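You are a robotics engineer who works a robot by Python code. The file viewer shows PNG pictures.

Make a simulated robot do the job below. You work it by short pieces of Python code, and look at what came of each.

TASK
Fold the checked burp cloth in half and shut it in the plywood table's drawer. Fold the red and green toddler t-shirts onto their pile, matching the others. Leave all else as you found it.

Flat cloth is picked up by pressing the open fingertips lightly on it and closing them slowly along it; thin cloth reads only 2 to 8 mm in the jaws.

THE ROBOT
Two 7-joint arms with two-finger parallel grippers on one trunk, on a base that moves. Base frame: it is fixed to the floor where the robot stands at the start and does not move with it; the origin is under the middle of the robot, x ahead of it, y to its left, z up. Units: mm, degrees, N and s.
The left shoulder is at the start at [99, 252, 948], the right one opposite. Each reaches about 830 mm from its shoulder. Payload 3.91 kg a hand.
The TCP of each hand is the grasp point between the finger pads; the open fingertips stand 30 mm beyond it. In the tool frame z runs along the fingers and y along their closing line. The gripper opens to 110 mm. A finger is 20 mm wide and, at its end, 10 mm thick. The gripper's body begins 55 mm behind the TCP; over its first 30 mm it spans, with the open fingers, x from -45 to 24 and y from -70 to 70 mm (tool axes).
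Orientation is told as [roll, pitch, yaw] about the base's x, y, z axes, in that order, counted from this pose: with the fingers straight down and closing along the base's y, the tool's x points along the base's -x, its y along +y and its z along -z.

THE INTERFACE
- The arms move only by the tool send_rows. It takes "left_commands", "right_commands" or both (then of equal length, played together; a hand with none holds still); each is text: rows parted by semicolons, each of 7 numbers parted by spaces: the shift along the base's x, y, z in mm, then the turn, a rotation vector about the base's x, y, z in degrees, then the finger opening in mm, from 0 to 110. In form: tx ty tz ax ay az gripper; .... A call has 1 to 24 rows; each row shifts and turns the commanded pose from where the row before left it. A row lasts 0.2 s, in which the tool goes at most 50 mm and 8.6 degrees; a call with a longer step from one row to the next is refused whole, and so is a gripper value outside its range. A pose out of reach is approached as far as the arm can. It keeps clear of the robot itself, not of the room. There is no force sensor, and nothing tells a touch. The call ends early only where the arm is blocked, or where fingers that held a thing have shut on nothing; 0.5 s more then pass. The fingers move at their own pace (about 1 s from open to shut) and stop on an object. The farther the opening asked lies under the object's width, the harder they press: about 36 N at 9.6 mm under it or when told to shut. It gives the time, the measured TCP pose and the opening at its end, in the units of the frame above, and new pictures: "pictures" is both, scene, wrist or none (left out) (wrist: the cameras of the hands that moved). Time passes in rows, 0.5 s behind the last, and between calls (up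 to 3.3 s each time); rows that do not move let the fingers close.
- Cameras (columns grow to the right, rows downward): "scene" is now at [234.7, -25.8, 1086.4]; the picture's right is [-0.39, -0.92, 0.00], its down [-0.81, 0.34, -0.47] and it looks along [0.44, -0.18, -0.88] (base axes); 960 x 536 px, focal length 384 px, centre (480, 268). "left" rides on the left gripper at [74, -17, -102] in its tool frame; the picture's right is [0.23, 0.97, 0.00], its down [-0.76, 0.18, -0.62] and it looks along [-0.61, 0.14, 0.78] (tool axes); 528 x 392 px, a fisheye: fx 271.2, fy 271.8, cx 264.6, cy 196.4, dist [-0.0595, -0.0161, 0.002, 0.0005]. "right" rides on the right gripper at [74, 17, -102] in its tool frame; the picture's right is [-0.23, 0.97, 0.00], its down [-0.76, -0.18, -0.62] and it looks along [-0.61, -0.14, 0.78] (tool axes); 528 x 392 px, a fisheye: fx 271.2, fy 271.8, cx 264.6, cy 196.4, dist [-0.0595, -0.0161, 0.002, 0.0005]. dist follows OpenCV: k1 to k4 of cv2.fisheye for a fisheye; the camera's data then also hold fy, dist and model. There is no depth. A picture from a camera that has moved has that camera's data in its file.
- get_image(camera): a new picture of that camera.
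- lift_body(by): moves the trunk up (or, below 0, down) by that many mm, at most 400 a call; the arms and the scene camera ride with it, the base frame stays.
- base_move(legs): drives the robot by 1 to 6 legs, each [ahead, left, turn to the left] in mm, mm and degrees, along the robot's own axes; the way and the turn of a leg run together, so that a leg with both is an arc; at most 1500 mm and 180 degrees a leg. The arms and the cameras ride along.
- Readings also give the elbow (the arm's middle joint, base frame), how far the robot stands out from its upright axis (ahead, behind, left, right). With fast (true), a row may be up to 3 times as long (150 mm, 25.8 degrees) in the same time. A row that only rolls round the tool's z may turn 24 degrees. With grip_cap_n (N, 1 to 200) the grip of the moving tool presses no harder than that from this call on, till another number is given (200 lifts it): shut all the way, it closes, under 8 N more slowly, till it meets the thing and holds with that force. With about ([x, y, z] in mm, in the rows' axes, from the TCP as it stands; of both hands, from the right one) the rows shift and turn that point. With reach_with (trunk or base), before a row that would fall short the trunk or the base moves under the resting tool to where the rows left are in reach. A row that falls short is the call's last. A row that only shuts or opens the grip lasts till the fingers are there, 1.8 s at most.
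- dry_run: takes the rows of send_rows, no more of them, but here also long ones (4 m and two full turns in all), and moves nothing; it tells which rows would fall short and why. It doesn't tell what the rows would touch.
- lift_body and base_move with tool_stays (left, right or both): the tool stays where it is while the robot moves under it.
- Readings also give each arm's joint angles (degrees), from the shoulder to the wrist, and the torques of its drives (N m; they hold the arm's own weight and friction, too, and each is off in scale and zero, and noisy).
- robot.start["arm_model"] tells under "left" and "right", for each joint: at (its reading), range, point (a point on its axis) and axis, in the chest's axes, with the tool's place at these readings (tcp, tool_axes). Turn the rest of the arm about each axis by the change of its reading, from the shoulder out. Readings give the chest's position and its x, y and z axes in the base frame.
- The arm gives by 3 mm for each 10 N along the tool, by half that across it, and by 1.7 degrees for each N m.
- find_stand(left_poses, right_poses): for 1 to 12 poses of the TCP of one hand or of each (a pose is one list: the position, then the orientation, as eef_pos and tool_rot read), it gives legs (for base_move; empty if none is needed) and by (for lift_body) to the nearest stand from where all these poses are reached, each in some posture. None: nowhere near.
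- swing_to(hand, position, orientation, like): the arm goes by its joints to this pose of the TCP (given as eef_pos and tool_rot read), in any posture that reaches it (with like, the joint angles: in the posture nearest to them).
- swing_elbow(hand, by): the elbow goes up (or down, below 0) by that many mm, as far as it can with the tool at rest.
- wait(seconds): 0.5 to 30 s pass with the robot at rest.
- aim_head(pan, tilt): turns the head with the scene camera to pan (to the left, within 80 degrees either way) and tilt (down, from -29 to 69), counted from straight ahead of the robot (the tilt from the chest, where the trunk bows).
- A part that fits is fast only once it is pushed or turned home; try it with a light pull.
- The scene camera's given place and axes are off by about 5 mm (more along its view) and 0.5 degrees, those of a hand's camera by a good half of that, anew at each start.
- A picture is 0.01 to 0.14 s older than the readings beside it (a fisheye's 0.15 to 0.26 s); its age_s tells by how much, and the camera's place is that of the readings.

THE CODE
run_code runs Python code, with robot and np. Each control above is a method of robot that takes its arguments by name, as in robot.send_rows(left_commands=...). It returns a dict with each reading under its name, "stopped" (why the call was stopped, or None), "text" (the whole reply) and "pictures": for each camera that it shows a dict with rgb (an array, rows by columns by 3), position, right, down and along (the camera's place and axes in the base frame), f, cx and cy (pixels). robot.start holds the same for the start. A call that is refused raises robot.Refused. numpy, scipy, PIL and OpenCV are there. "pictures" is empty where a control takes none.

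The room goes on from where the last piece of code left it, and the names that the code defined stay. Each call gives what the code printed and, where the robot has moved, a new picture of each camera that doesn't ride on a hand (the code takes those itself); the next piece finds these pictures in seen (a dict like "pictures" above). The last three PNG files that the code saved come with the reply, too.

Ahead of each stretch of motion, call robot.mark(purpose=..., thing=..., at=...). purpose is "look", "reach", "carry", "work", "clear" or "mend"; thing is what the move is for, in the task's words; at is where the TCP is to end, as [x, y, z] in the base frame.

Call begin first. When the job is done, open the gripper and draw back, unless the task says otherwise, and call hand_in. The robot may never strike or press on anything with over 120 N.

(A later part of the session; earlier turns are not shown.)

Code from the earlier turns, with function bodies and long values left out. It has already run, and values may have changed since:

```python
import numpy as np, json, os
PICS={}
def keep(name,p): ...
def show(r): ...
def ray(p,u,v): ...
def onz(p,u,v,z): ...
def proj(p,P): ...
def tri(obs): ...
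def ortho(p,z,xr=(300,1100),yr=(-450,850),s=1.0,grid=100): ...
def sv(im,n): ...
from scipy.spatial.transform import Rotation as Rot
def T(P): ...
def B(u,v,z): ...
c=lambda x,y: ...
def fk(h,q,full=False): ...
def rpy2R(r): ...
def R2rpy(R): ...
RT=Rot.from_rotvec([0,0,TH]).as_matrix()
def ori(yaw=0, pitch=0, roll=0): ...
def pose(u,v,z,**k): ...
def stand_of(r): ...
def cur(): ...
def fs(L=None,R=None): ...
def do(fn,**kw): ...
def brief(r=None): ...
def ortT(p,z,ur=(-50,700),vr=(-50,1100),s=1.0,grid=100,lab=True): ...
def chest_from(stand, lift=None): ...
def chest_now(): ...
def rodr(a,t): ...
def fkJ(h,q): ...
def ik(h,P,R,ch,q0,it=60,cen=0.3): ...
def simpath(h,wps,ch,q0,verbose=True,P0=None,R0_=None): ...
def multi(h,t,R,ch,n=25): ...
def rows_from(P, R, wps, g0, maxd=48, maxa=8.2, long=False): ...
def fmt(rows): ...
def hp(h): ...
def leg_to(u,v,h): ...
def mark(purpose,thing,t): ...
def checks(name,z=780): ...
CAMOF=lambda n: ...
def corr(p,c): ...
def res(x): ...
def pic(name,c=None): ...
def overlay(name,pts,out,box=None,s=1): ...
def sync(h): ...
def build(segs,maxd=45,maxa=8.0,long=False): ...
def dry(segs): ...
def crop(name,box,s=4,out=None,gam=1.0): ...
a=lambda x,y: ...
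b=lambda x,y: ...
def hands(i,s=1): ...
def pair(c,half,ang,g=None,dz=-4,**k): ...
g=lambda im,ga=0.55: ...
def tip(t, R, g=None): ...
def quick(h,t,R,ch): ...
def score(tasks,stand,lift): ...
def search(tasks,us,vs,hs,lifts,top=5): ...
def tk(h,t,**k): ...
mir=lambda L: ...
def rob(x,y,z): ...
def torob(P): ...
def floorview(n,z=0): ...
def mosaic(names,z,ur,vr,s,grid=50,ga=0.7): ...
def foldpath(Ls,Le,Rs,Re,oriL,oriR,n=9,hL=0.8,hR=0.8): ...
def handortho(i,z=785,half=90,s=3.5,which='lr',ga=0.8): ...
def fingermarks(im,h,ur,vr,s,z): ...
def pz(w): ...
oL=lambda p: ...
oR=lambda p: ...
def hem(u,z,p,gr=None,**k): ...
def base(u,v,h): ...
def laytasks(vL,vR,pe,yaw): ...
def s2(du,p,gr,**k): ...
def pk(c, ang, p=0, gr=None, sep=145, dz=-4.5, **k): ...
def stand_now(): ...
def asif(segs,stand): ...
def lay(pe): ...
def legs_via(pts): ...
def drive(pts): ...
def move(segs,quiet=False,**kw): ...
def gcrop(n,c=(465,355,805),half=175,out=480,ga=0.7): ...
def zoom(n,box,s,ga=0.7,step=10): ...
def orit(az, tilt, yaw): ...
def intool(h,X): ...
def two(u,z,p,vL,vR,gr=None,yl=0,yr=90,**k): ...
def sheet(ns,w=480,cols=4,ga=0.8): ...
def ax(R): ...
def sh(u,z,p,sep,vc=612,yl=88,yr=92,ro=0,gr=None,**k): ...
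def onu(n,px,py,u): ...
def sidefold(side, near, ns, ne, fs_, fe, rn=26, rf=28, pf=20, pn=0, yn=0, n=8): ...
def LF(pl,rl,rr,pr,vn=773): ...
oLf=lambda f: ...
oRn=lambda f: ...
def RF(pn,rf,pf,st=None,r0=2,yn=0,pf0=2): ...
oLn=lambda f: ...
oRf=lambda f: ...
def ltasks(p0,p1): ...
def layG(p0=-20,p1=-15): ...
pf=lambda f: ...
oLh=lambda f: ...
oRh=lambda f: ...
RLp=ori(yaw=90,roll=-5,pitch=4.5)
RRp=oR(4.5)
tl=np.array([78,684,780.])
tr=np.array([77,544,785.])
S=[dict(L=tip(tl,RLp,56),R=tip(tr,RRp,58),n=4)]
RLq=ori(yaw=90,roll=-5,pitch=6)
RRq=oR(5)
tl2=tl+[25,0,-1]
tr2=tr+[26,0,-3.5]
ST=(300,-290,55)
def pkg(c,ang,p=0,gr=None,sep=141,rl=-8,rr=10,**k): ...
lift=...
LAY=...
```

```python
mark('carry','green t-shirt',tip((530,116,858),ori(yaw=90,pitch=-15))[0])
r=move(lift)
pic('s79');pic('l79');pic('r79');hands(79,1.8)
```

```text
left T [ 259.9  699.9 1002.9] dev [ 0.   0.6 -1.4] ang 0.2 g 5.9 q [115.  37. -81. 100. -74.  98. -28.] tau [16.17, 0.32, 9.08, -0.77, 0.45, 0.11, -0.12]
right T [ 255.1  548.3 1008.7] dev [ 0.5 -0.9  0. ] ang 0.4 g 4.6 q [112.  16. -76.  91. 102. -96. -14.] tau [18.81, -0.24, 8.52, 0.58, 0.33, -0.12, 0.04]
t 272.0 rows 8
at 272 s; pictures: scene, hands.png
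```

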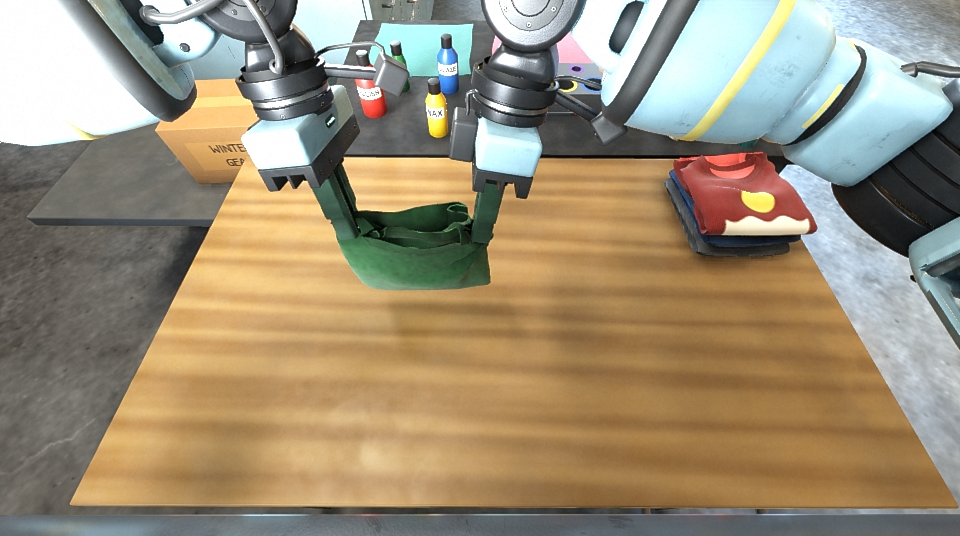

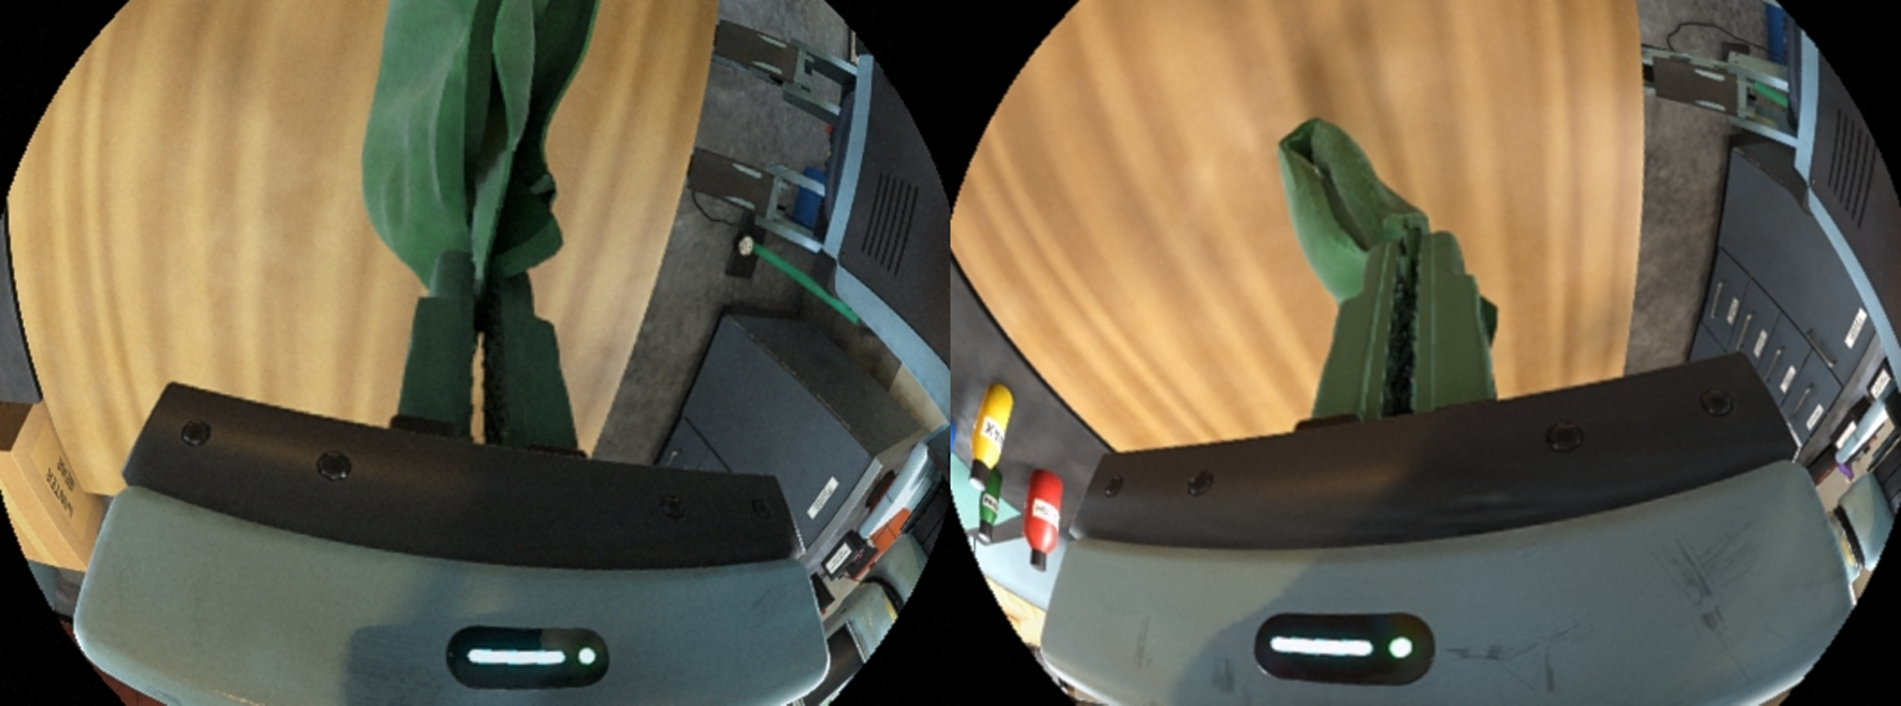

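```python
X,e=tri([('s79',489,284),('r79',202,70)]); print('bottom R',T(X).round(),e)
u0,v0,h0=stand_now(); a_=np.radians(ST[2]-h0); d=np.array([355-ST[0],109-ST[1]]); rel_=np.array([[np.cos(a_),np.sin(a_)],[-np.sin(a_),np.cos(a_)]])@d
c1=np.array([u0+rel_[0],v0+rel_[1],1035]); ang1=93-(ST[2]-h0); c0=np.array([250,625,980.]); print(c1,ang1)
car=[pkg(c0+(c1-c0)*f,88+(ang1-88)*f,-14-6*f) for f in np.linspace(1/7,1,7)]
dry(car)
r=move(car)
pic('s80');pic('l80');pic('r80');hands(80,1.5)
brief()
print(legs_via([(-345,40,0),(30,-345,55),ST]))
```

```text
bottom R [268. 540. 841.] [1.2, 1.2]
[ 155.34426174  738.27684533 1035.        ] 38.0
DRY every row is in reach
left T [ 219.8  777.4 1057.2] dev [-0.5  1.4 -1.2] ang 0.1 g 5.7 q [ 136.   41. -100.  105.  -63.  107.  -79.] tau [14.96, -1.48, 8.81, -2.62, 0.43, 0.54, -0.08]
right T [ 102.9  683.9 1061.8] dev [ 0.7  0.1 -1. ] ang 0.1 g 4.4 q [120.   2. -77. 110.  96. -80.  69.] tau [14.28, 0.93, 8.98, -0.4, 0.18, 0.32, 0.05]
t 274.4 rows 7
t 274.4 stopped None
left T [ 219.8  777.4 1057.2] z [-0.31  0.19 -0.93] y [-0.54  0.77  0.34] g 5.7 q [135.8, 40.9, -100.4, 105.3, -63.2, 107.0, -78.8] elb [ 114. 1002. 1232.] tau [14.96, -1.48, 8.81, -2.62, 0.43, 0.54, -0.08]
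right T [ 102.9  683.9 1061.8] z [-0.08  0.37 -0.93] y [-0.63  0.7   0.34] g 4.4 q [119.5, 1.8, -76.6, 109.8, 95.5, -79.5, 69.3] elb [ 189.  321. 1173.] tau [14.28, 0.93, 8.98, -0.4, 0.18, 0.32, 0.05]
base [-203.  554.] head 0.0 chest [-161.  555. 1154.] tilt 26.0 trunk [-407.0, 107.0] out [540.0, 290.0, 520.0, 310.0] head [0.0, 56.0]
[[-141.9, -514.5, 0.0], [161.0, -535.0, 55.0], [199.9, -189.6, 0.0]]
at 275 s; pictures: scene, hands.png
```

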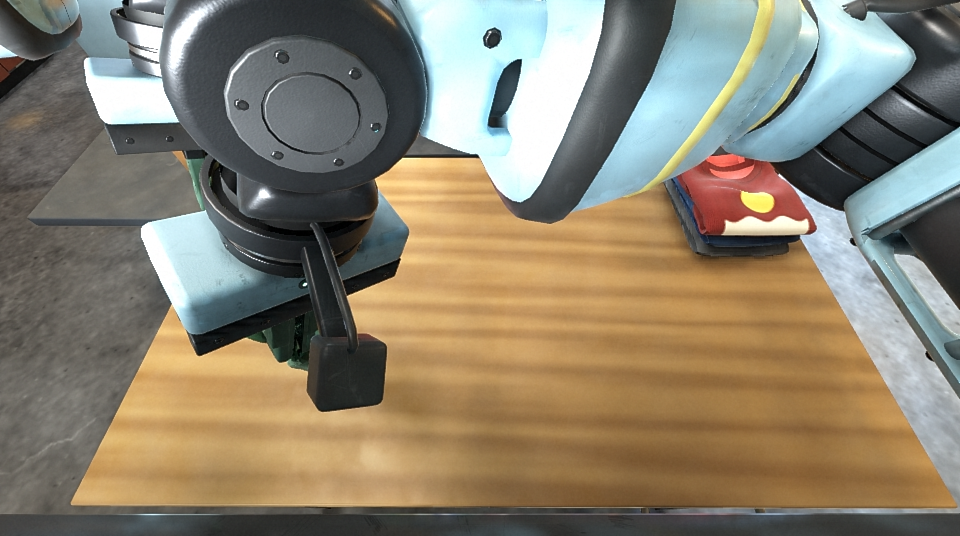

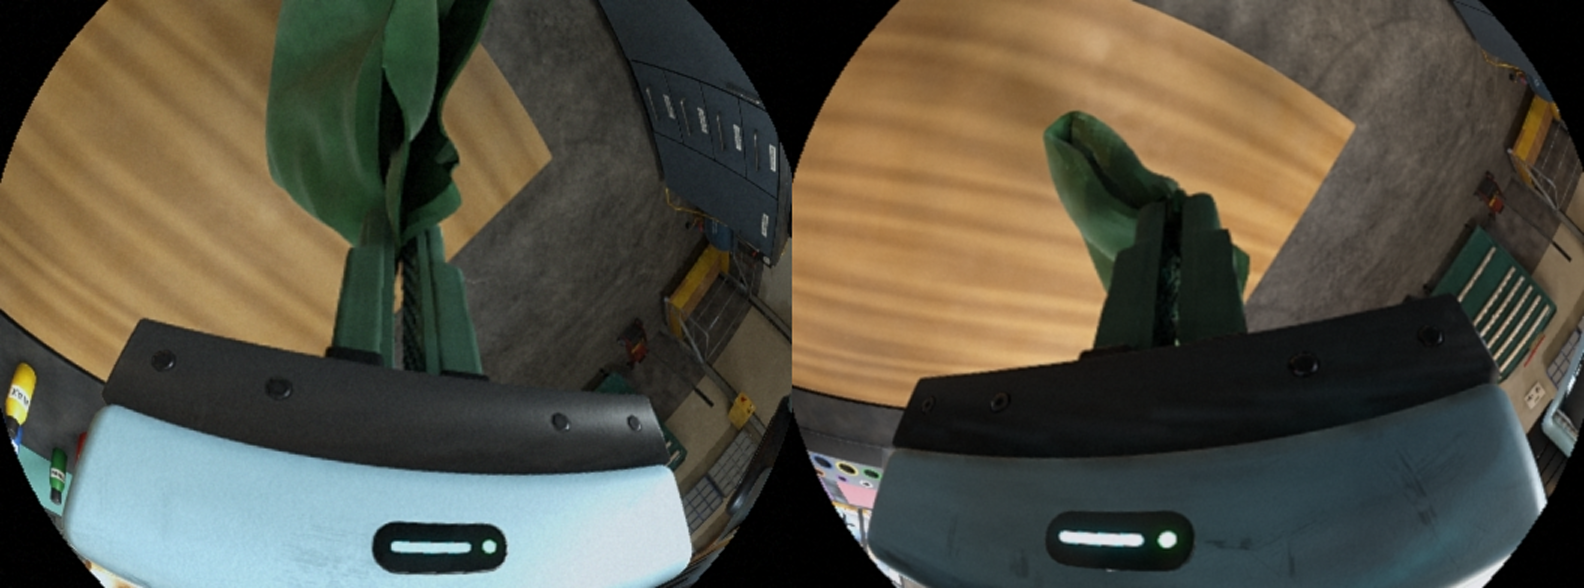

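```python
mark('carry','green t-shirt',tip((355,109,1035),ori(yaw=90,pitch=-20))[0])
r=drive([(-345,40,0),(30,-345,55),ST])
brief()
pic('s81');pic('l81');pic('r81');hands(81,1.8)
sv(np.hstack([g(ortT(n,835,(280,640),(-40,280),2,50),0.8) for n in ['s81','l81','r81']]),'ort.png')
```

```text
legs [[-141.9, -514.5, 0.0], [161.0, -535.0, 55.0], [199.9, -189.6, 0.0]] stopped None t 286.8 stand [ 297.7 -295.4   54.4]
t 286.8 stopped None
left T [ 361.7  180.4 1056.9] z [-0.34 -0.15 -0.93] y [-0.94  0.01  0.34] g 5.7 q [135.7, 40.8, -100.3, 105.2, -63.2, 107.0, -78.9] elb [ 117.  225. 1232.] tau [15.35, -1.01, 8.8, -2.96, 0.36, 0.49, -0.07]
right T [ 369.9   31.6 1062.3] z [-0.35  0.15 -0.92] y [-0.93 -0.1   0.34] g 4.2 q [119.3, 2.0, -76.5, 110.0, 95.4, -79.3, 69.5] elb [ 717. -110. 1172.] tau [14.56, 0.93, 8.8, -0.43, 0.07, 0.31, -0.11]
base [ 298. -295.] head 54.4 chest [ 322. -259. 1154.] tilt 26.0 trunk [-408.0, 106.0] out [540.0, 290.0, 510.0, 310.0] head [0.0, 56.0]
at 287 s; pictures: scene, hands.png, ort.png
```

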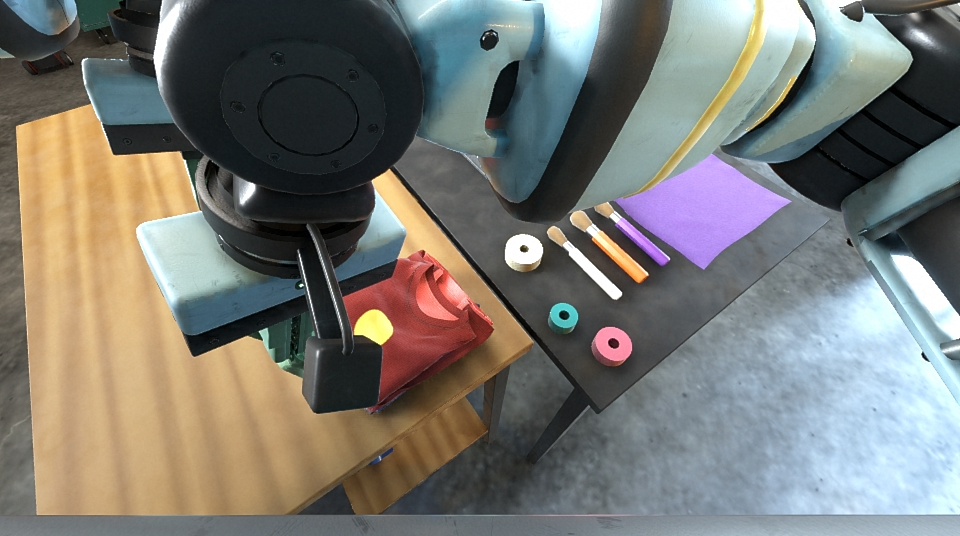

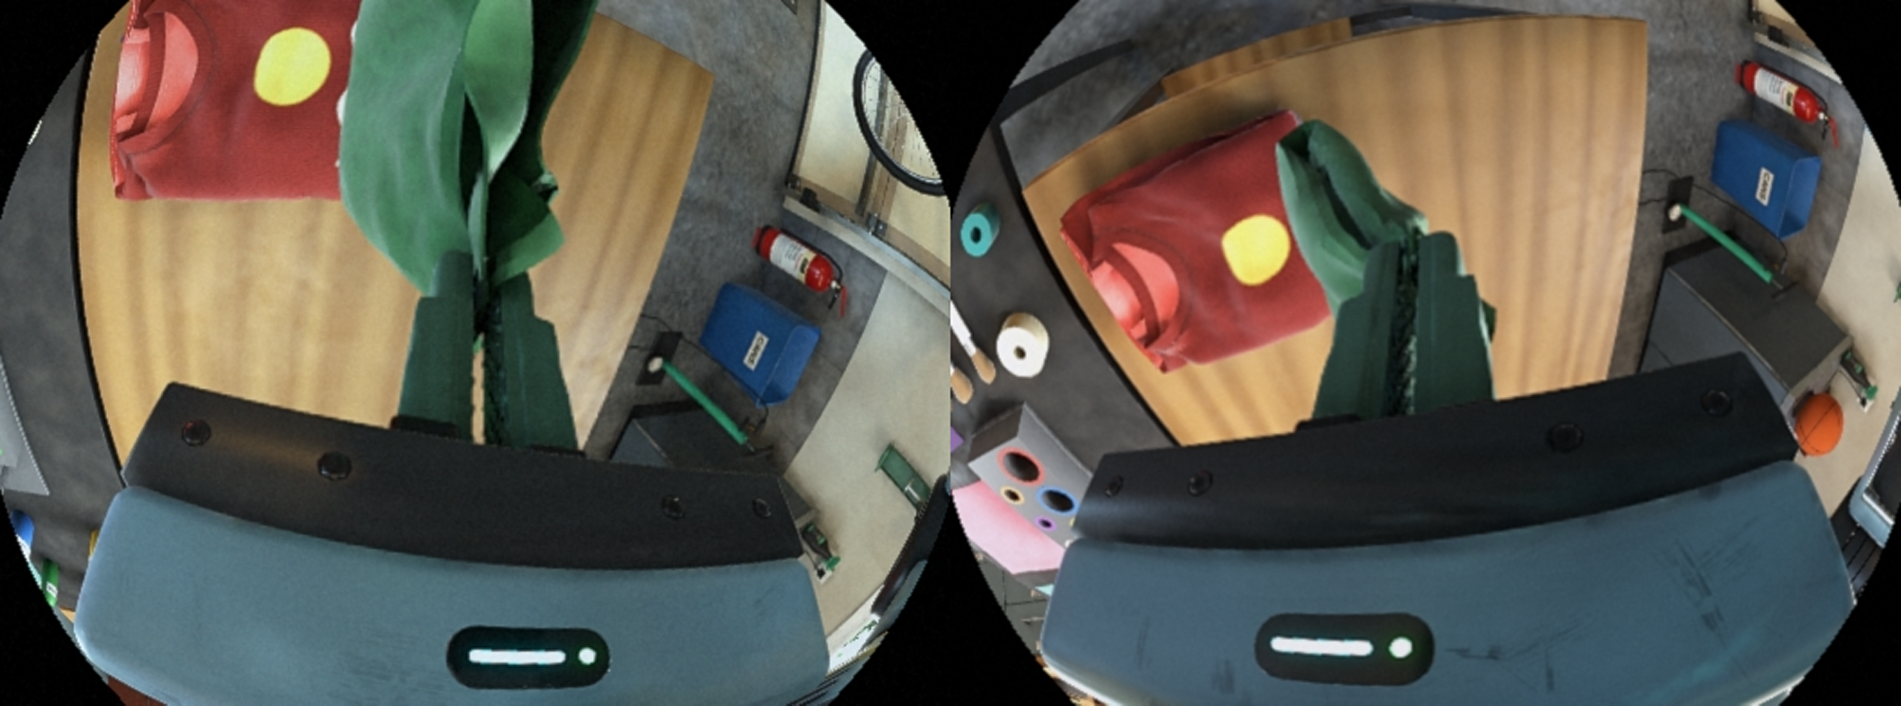

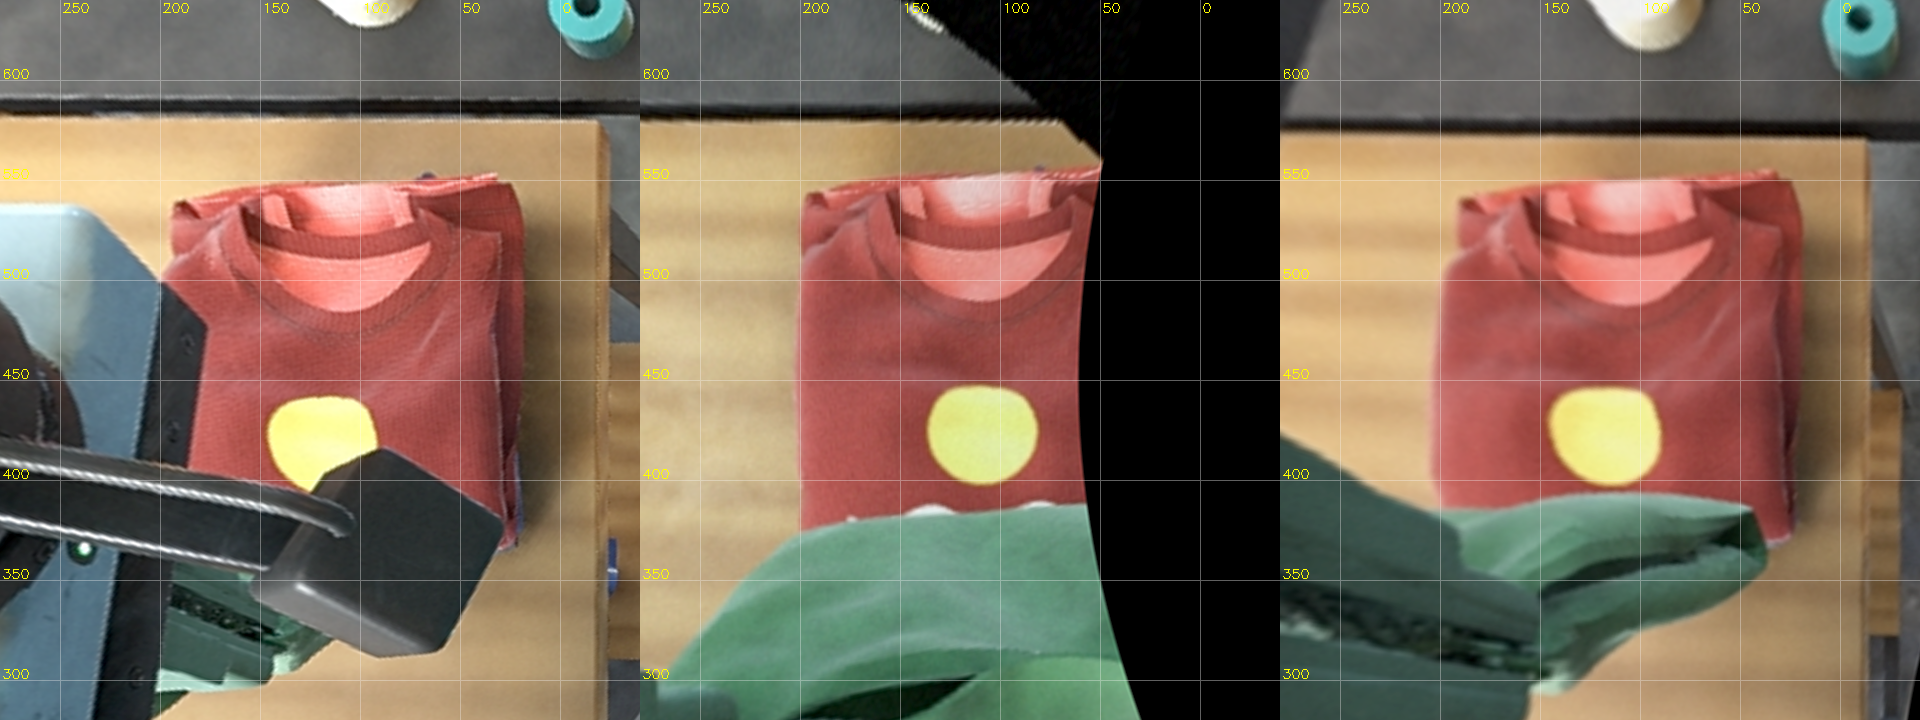

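```python
for nm,obs in [('sun',[('s81',374,327),('l81',163,37),('r81',170,139)]),('corner',[('s81',533,343),('r81',41,104)]),('hemL',[('s81',419,251),('l81',65,109),('r81',118,207)]),('neck',[('s81',426,312),('l81',110,44),('r81',127,160)]),('foldR',[('s81',368,412),('r81',190,61)])]:
    X,e=tri(obs); print(nm,T(X).round(),e)
for p in [(200,66),(183,80),(215,78)]: print(p,T(onz(PICS['r81'],*p,897)).round())
for p in [(190,108),(193,40),(199,2)]: print(p,T(onz(PICS['l81'],*p,910)).round())
sv(np.hstack([g(ortT(n,z_,(280,640),(-40,280),2,50),0.8) for n,z_ in [('s39',812),('s42',830),('s66',830)]]),'ort.png')
sv(zoom('r81',(30,30,300,230),5,0.8,10),'z.png')
```

```text
sun [421. 110. 850.] [0.6, 0.3, 0.4]
corner [600.  -5. 776.] [0.0, 0.0]
hemL [540. 196. 831.] [5.5, 3.3, 3.4]
neck [491. 117. 822.] [11.2, 2.1, 10.4]
foldR [368.  24. 838.] [1.9, 1.9]
(200, 66) [366.  18. 897.]
(183, 80) [385.  26. 897.]
(215, 78) [355.  35. 897.]
(190, 108) [384. 179. 910.]
(193, 40) [393. 113. 910.]
(199, 2) [396.  74. 910.]
at 287 s; pictures: ort.png, z.png
```

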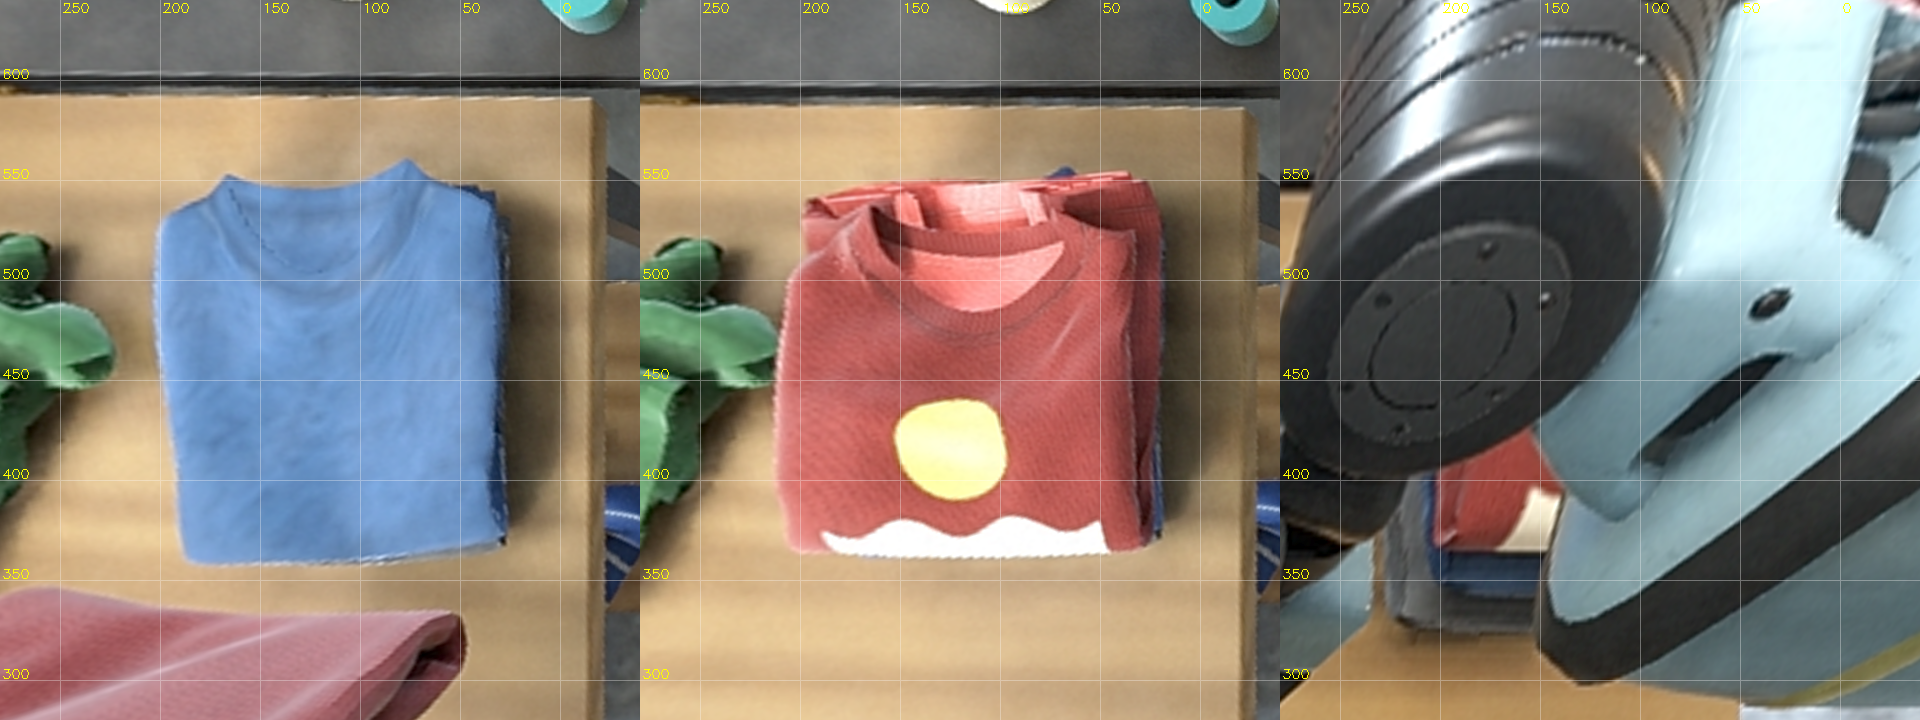

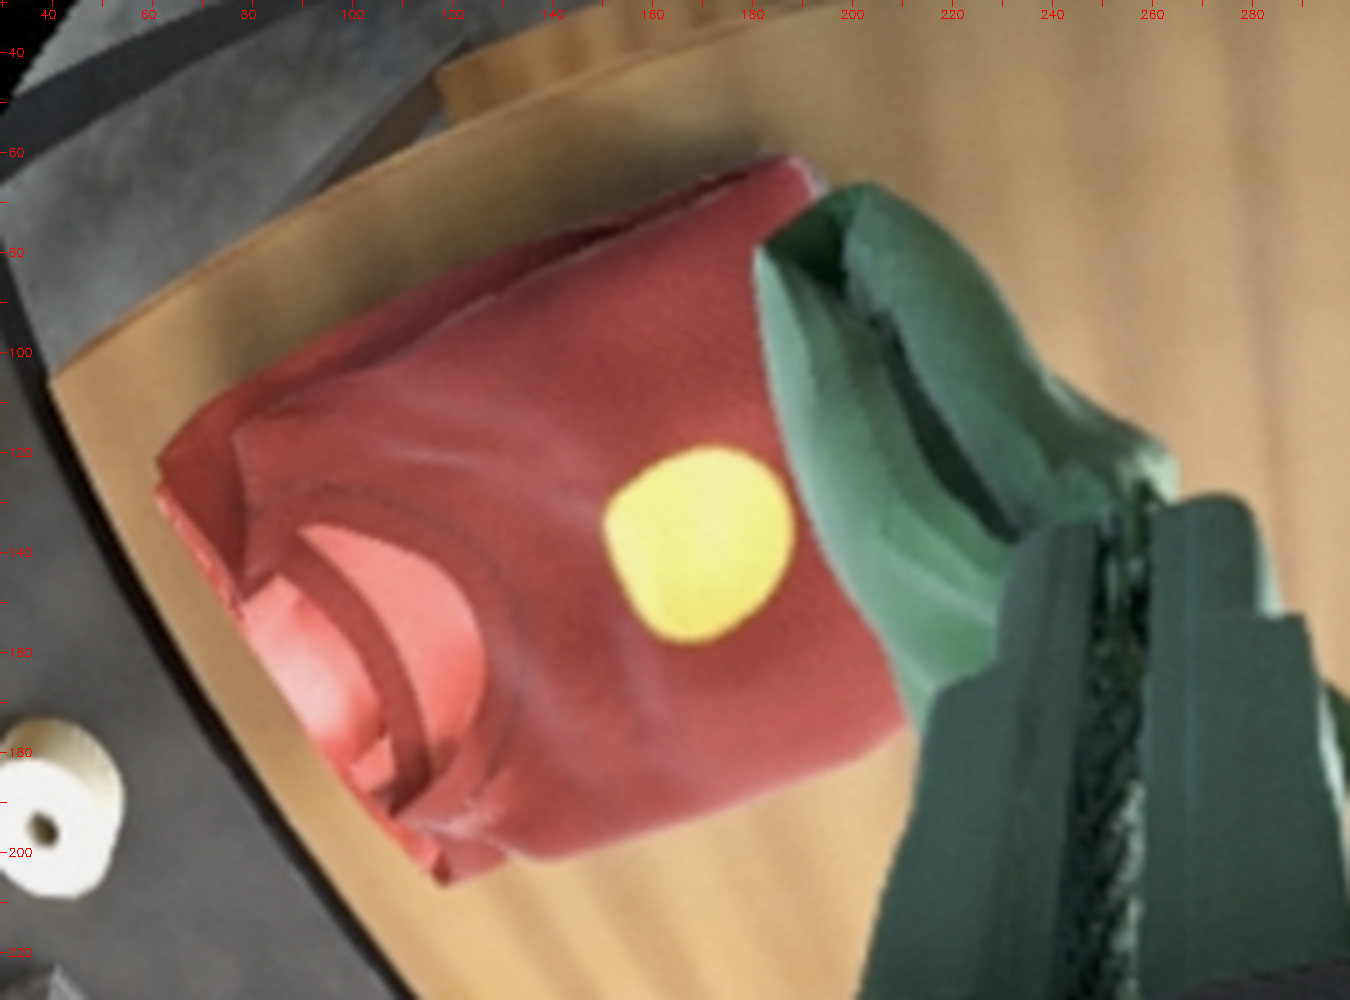

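```python
LAY=[pkg((349,110,992),92,-21,n=2),pkg((366,111,972),92,-21),pkg((403,112,959),92,-21),pkg((443,112,936),92,-20),pkg((476,113,902),92,-19),pkg((494,113,870),92,-18),pkg((498,113,855),92,-18)]
REL=[pkg((503,113,857),92,-18,gr=24,n=2),pkg((545,114,861),92,-16,gr=26,n=3),pkg((560,114,920),92,-10,gr=40,n=2)]
dry(LAY+REL)
```

```text
DRY every row is in reach
at 289 s; pictures: scene
```

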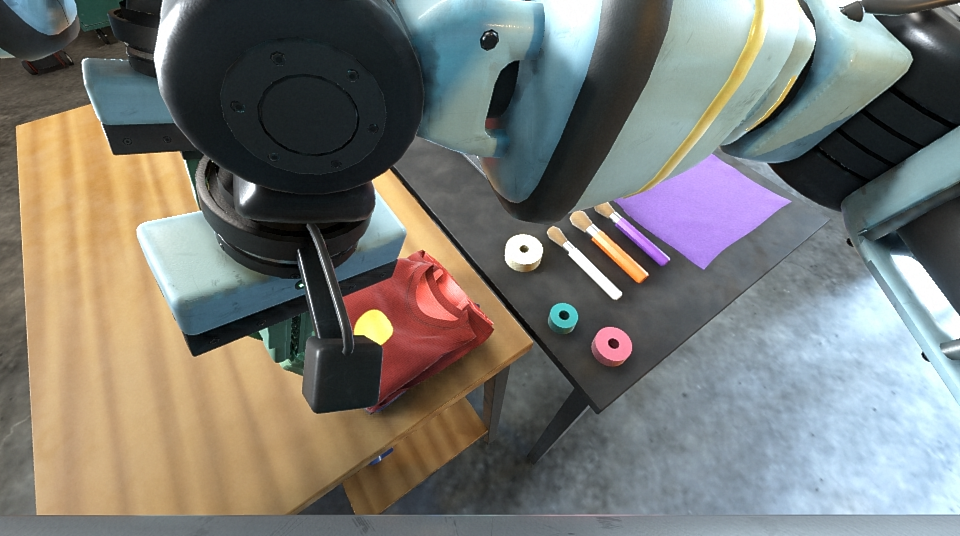

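```python
mark('carry','green t-shirt',tip((498,113,855),ori(yaw=90,pitch=-18))[0])
r=move(LAY[:4])
pic('s82');pic('l82');pic('r82');hands(82,1.8)
sv(np.hstack([g(ortT(n,850,(280,640),(-40,280),2,50),0.8) for n in ['s82','l82','r82']]),'ort.png')
```

```text
left T [450.2 186.6 960.3] dev [-0.5 -0.2  0.9] ang 0.2 g 5.7 q [ 126.   26. -106.   89.  -70.   97.  -82.] tau [18.58, 0.02, 8.91, -2.37, 0.36, 0.43, -0.04]
right T [455.5  36.5 963.9] dev [-0.4 -0.5  0.1] ang 0.3 g 4.2 q [109.  16. -84. 114.  87. -74.  58.] tau [15.94, -0.65, 8.63, 1.01, 0.12, 0.23, -0.04]
t 291.3 rows 6
at 292 s; pictures: scene, hands.png, ort.png
```

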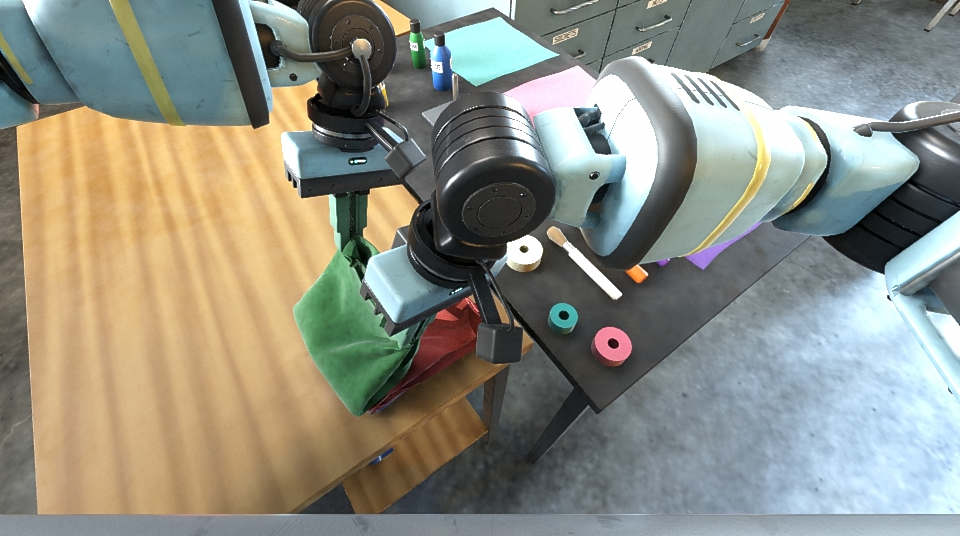

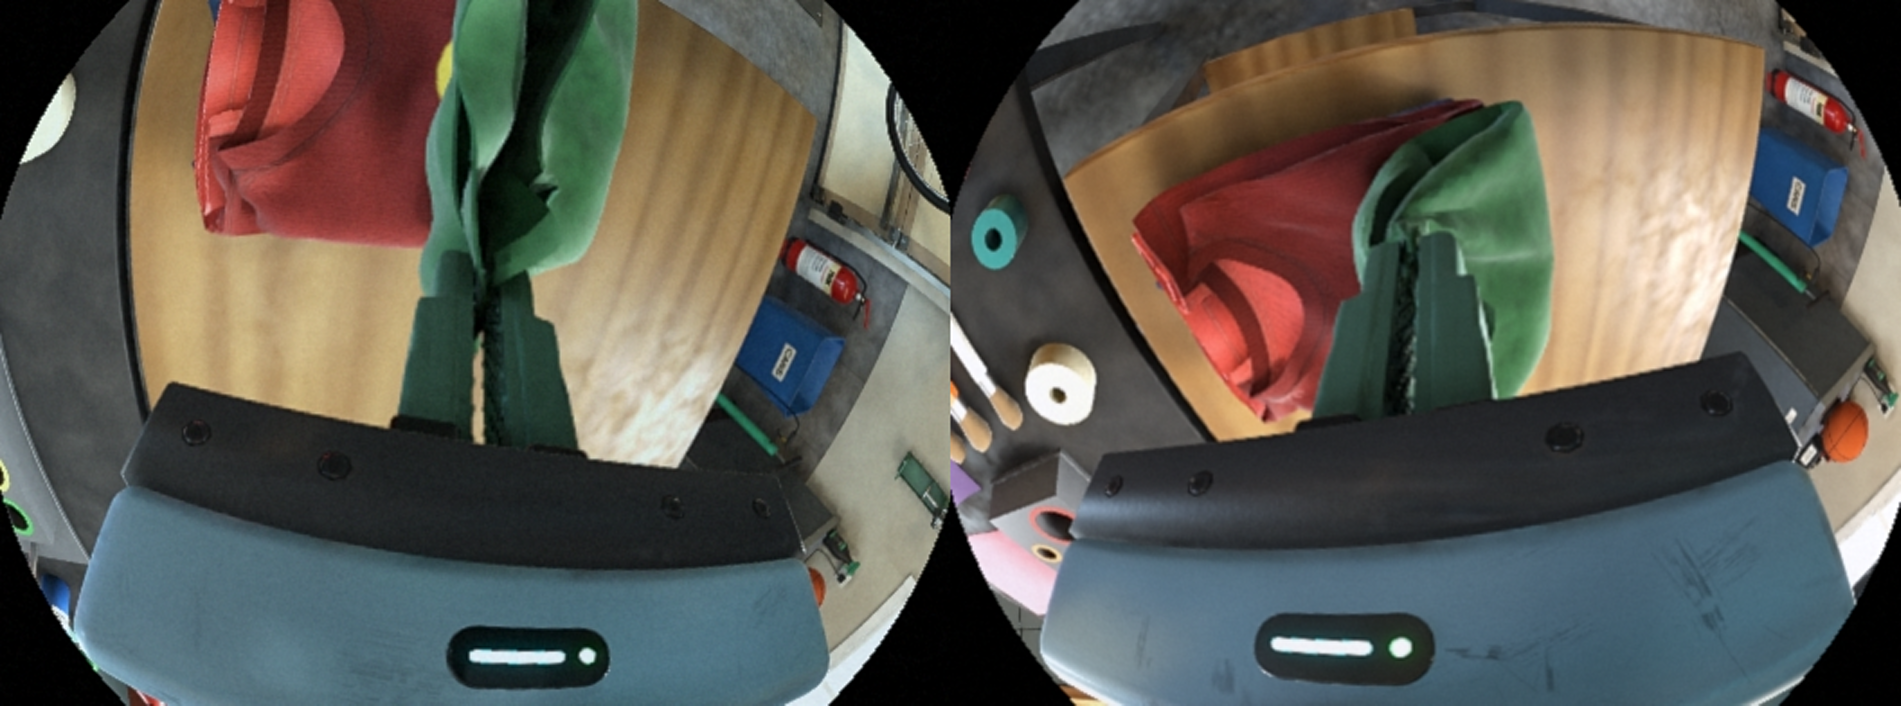

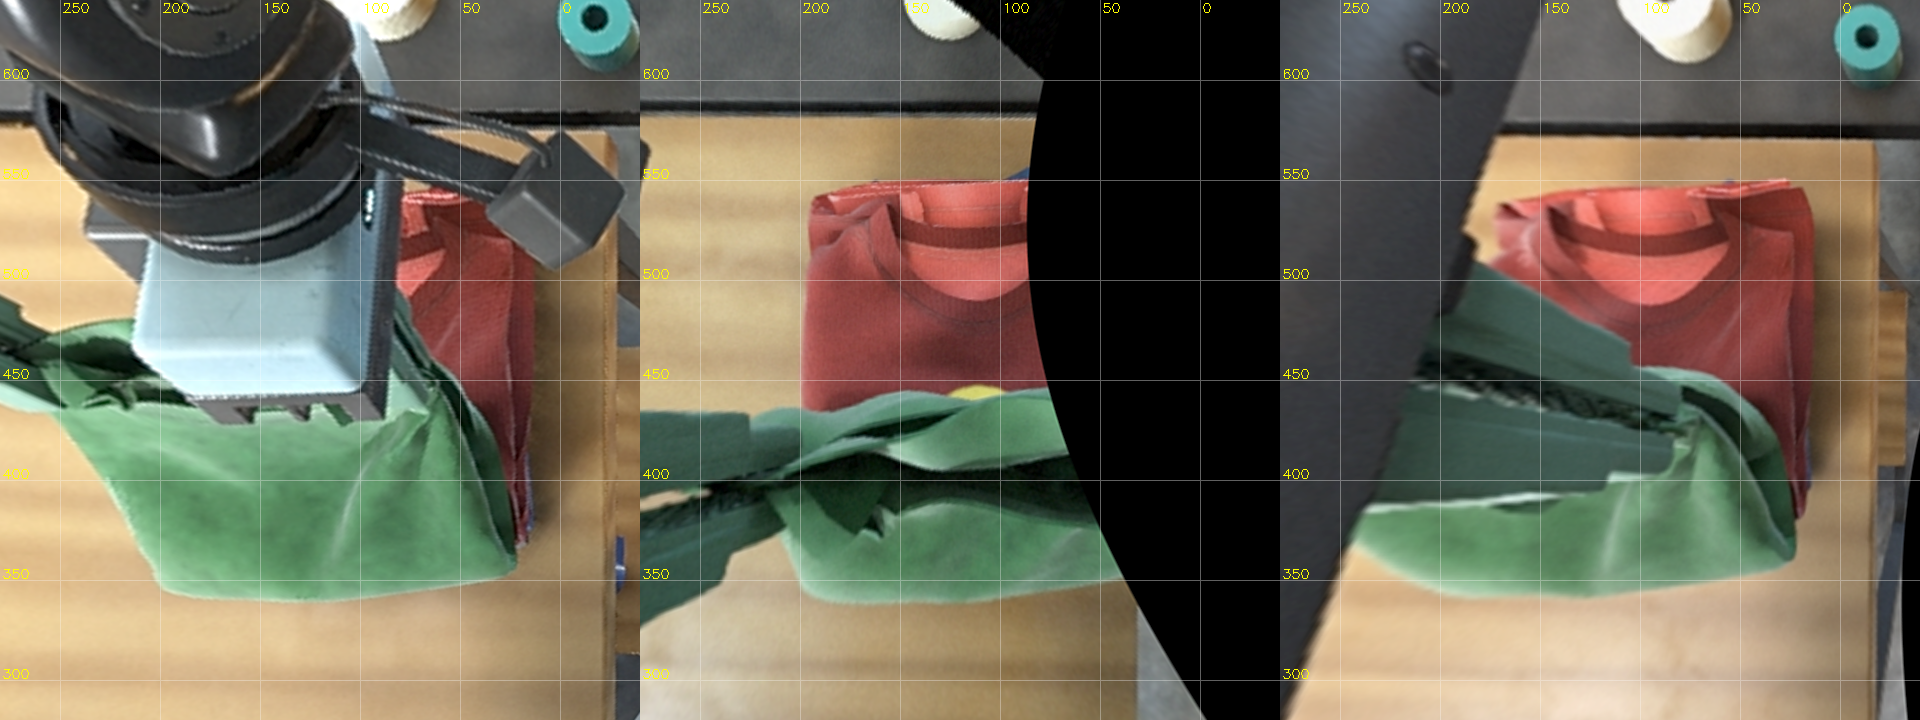

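```python
LAY2=[pkg((466,113,934),92,-20),pkg((488,114,905),92,-19),pkg((498,114,875),92,-18),pkg((500,114,857),92,-18)]
r=move(LAY2)
pic('s83');pic('l83');pic('r83');hands(83,1.8)
sv(np.hstack([g(ortT(n,850,(280,640),(-40,280),2,50),0.8) for n in ['s83','l83','r83']]),'ort.png')
```

```text
left T [506.5 188.3 881. ] dev [-0.2 -0.4  0.2] ang 0.2 g 5.7 q [ 118.   16. -109.   75.  -74.   90.  -87.] tau [19.1, 1.39, 8.16, -1.51, 0.3, 0.34, -0.03]
right T [512.5  38.6 885.7] dev [ 0.6 -0.3  0.6] ang 0.1 g 4.4 q [103.  23. -90. 112.  81. -69.  49.] tau [16.02, -0.81, 8.01, 2.32, 0.17, 0.04, 0.0]
t 293.6 rows 4
at 294 s; pictures: scene, hands.png, ort.png
```

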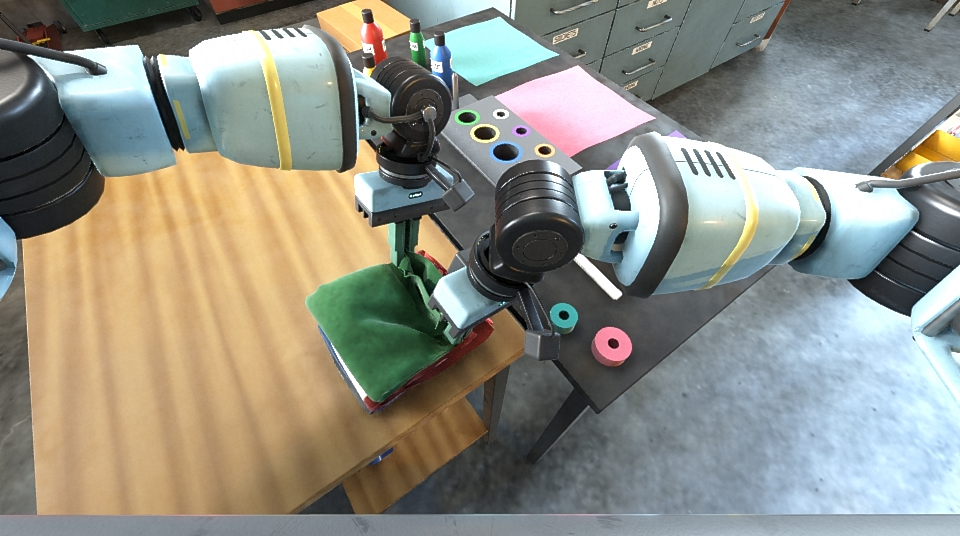

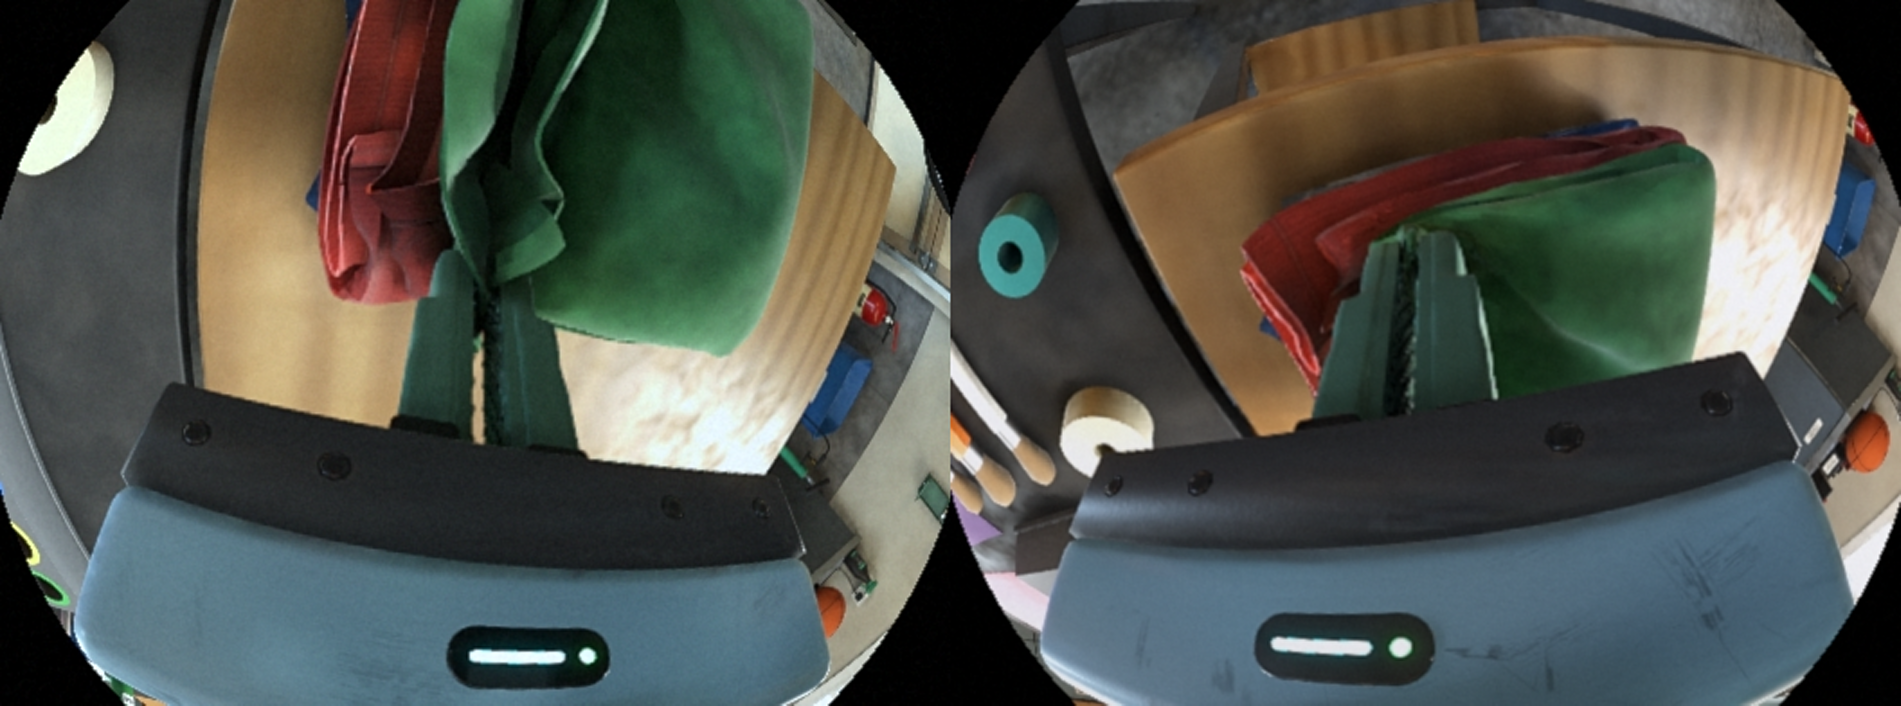

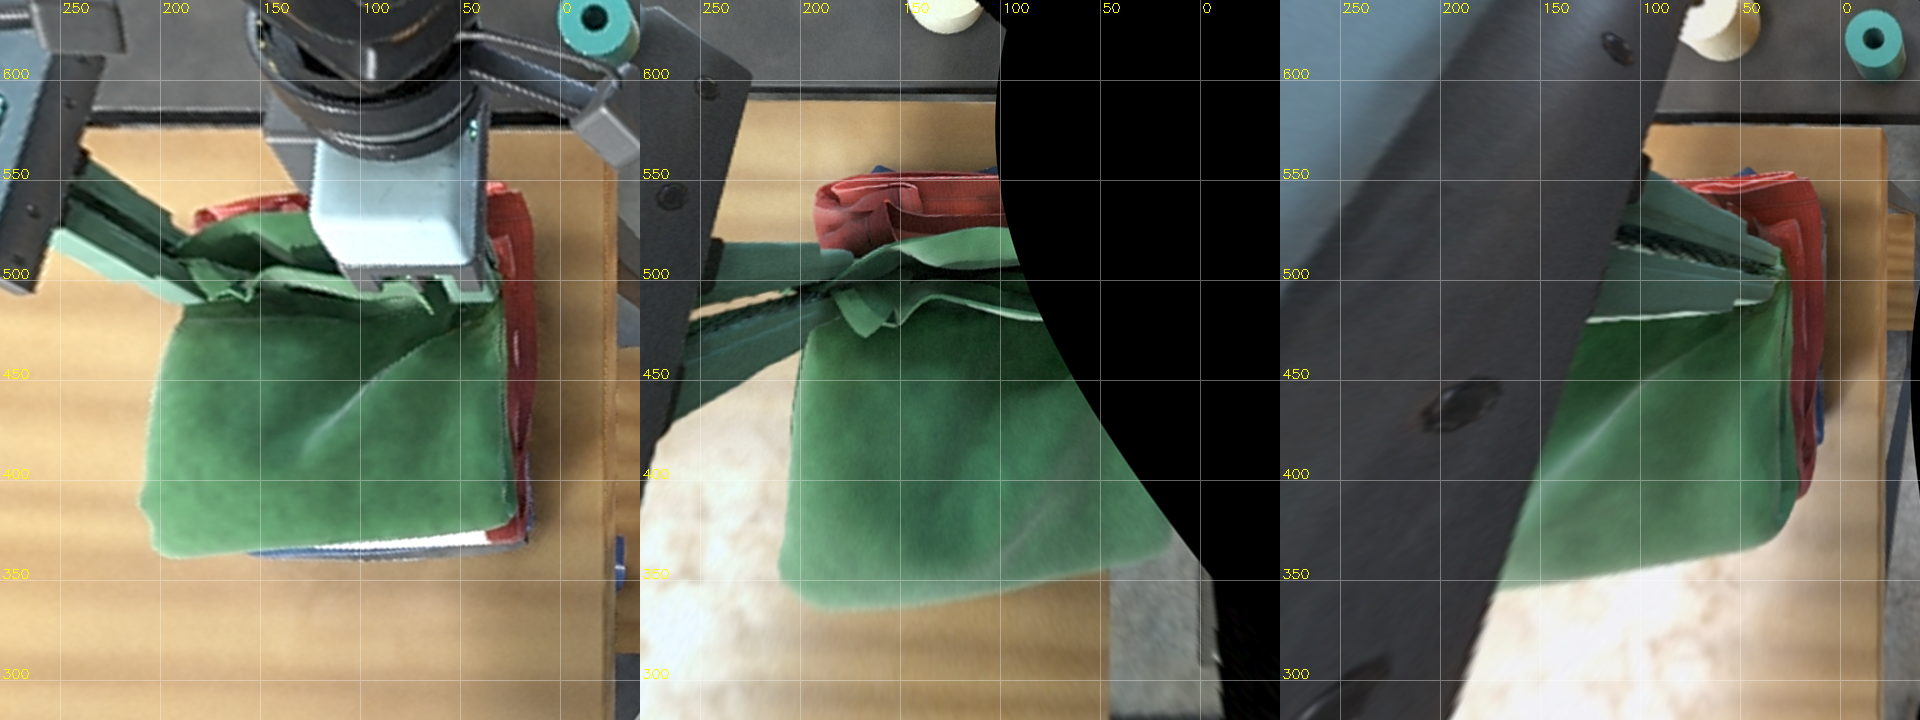

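```python
REL=[pkg((505,114,857),91,-18,gr=22,n=2),pkg((510,114,857),91,-18,gr=24,n=1),pkg((548,114,860),91,-16,gr=26,n=3),pkg((566,114,885),91,-12,gr=30,sep=160),pkg((570,114,930),91,-8,gr=40,sep=260,n=2)]
dry(REL)
mark('clear','green t-shirt',tip((570,-16,930),ori(yaw=90,pitch=-8))[0])
r=move(REL)
pic('s84');pic('l84');pic('r84');hands(84,1.8)
sv(np.hstack([g(ortT(n,855,(280,640),(-40,280),2,50),0.8) for n in ['s84','l84','r84']]),'ort.png')
sv(zoom('s84',(290,220,530,430),5,0.8,10),'z.png')
```

```text
DRY every row is in reach
left T [571.7 247.7 955.6] dev [-0.2 -0.4  0.7] ang 0.3 g 40.5 q [ 121.    9. -102.   53.  -72.   93. -101.] tau [21.39, 0.33, 6.78, -1.77, 0.21, 0.3, -0.03]
right T [576.5 -21.3 959.2] dev [-0.1 -0.2 -0.1] ang 0.2 g 40.3 q [114.  35. -87. 126.  85. -80.  55.] tau [15.22, 0.07, 7.66, 0.46, -0.04, 0.01, 0.06]
t 299.6 rows 9
at 300 s; pictures: scene, hands.png, ort.png, z.png
```

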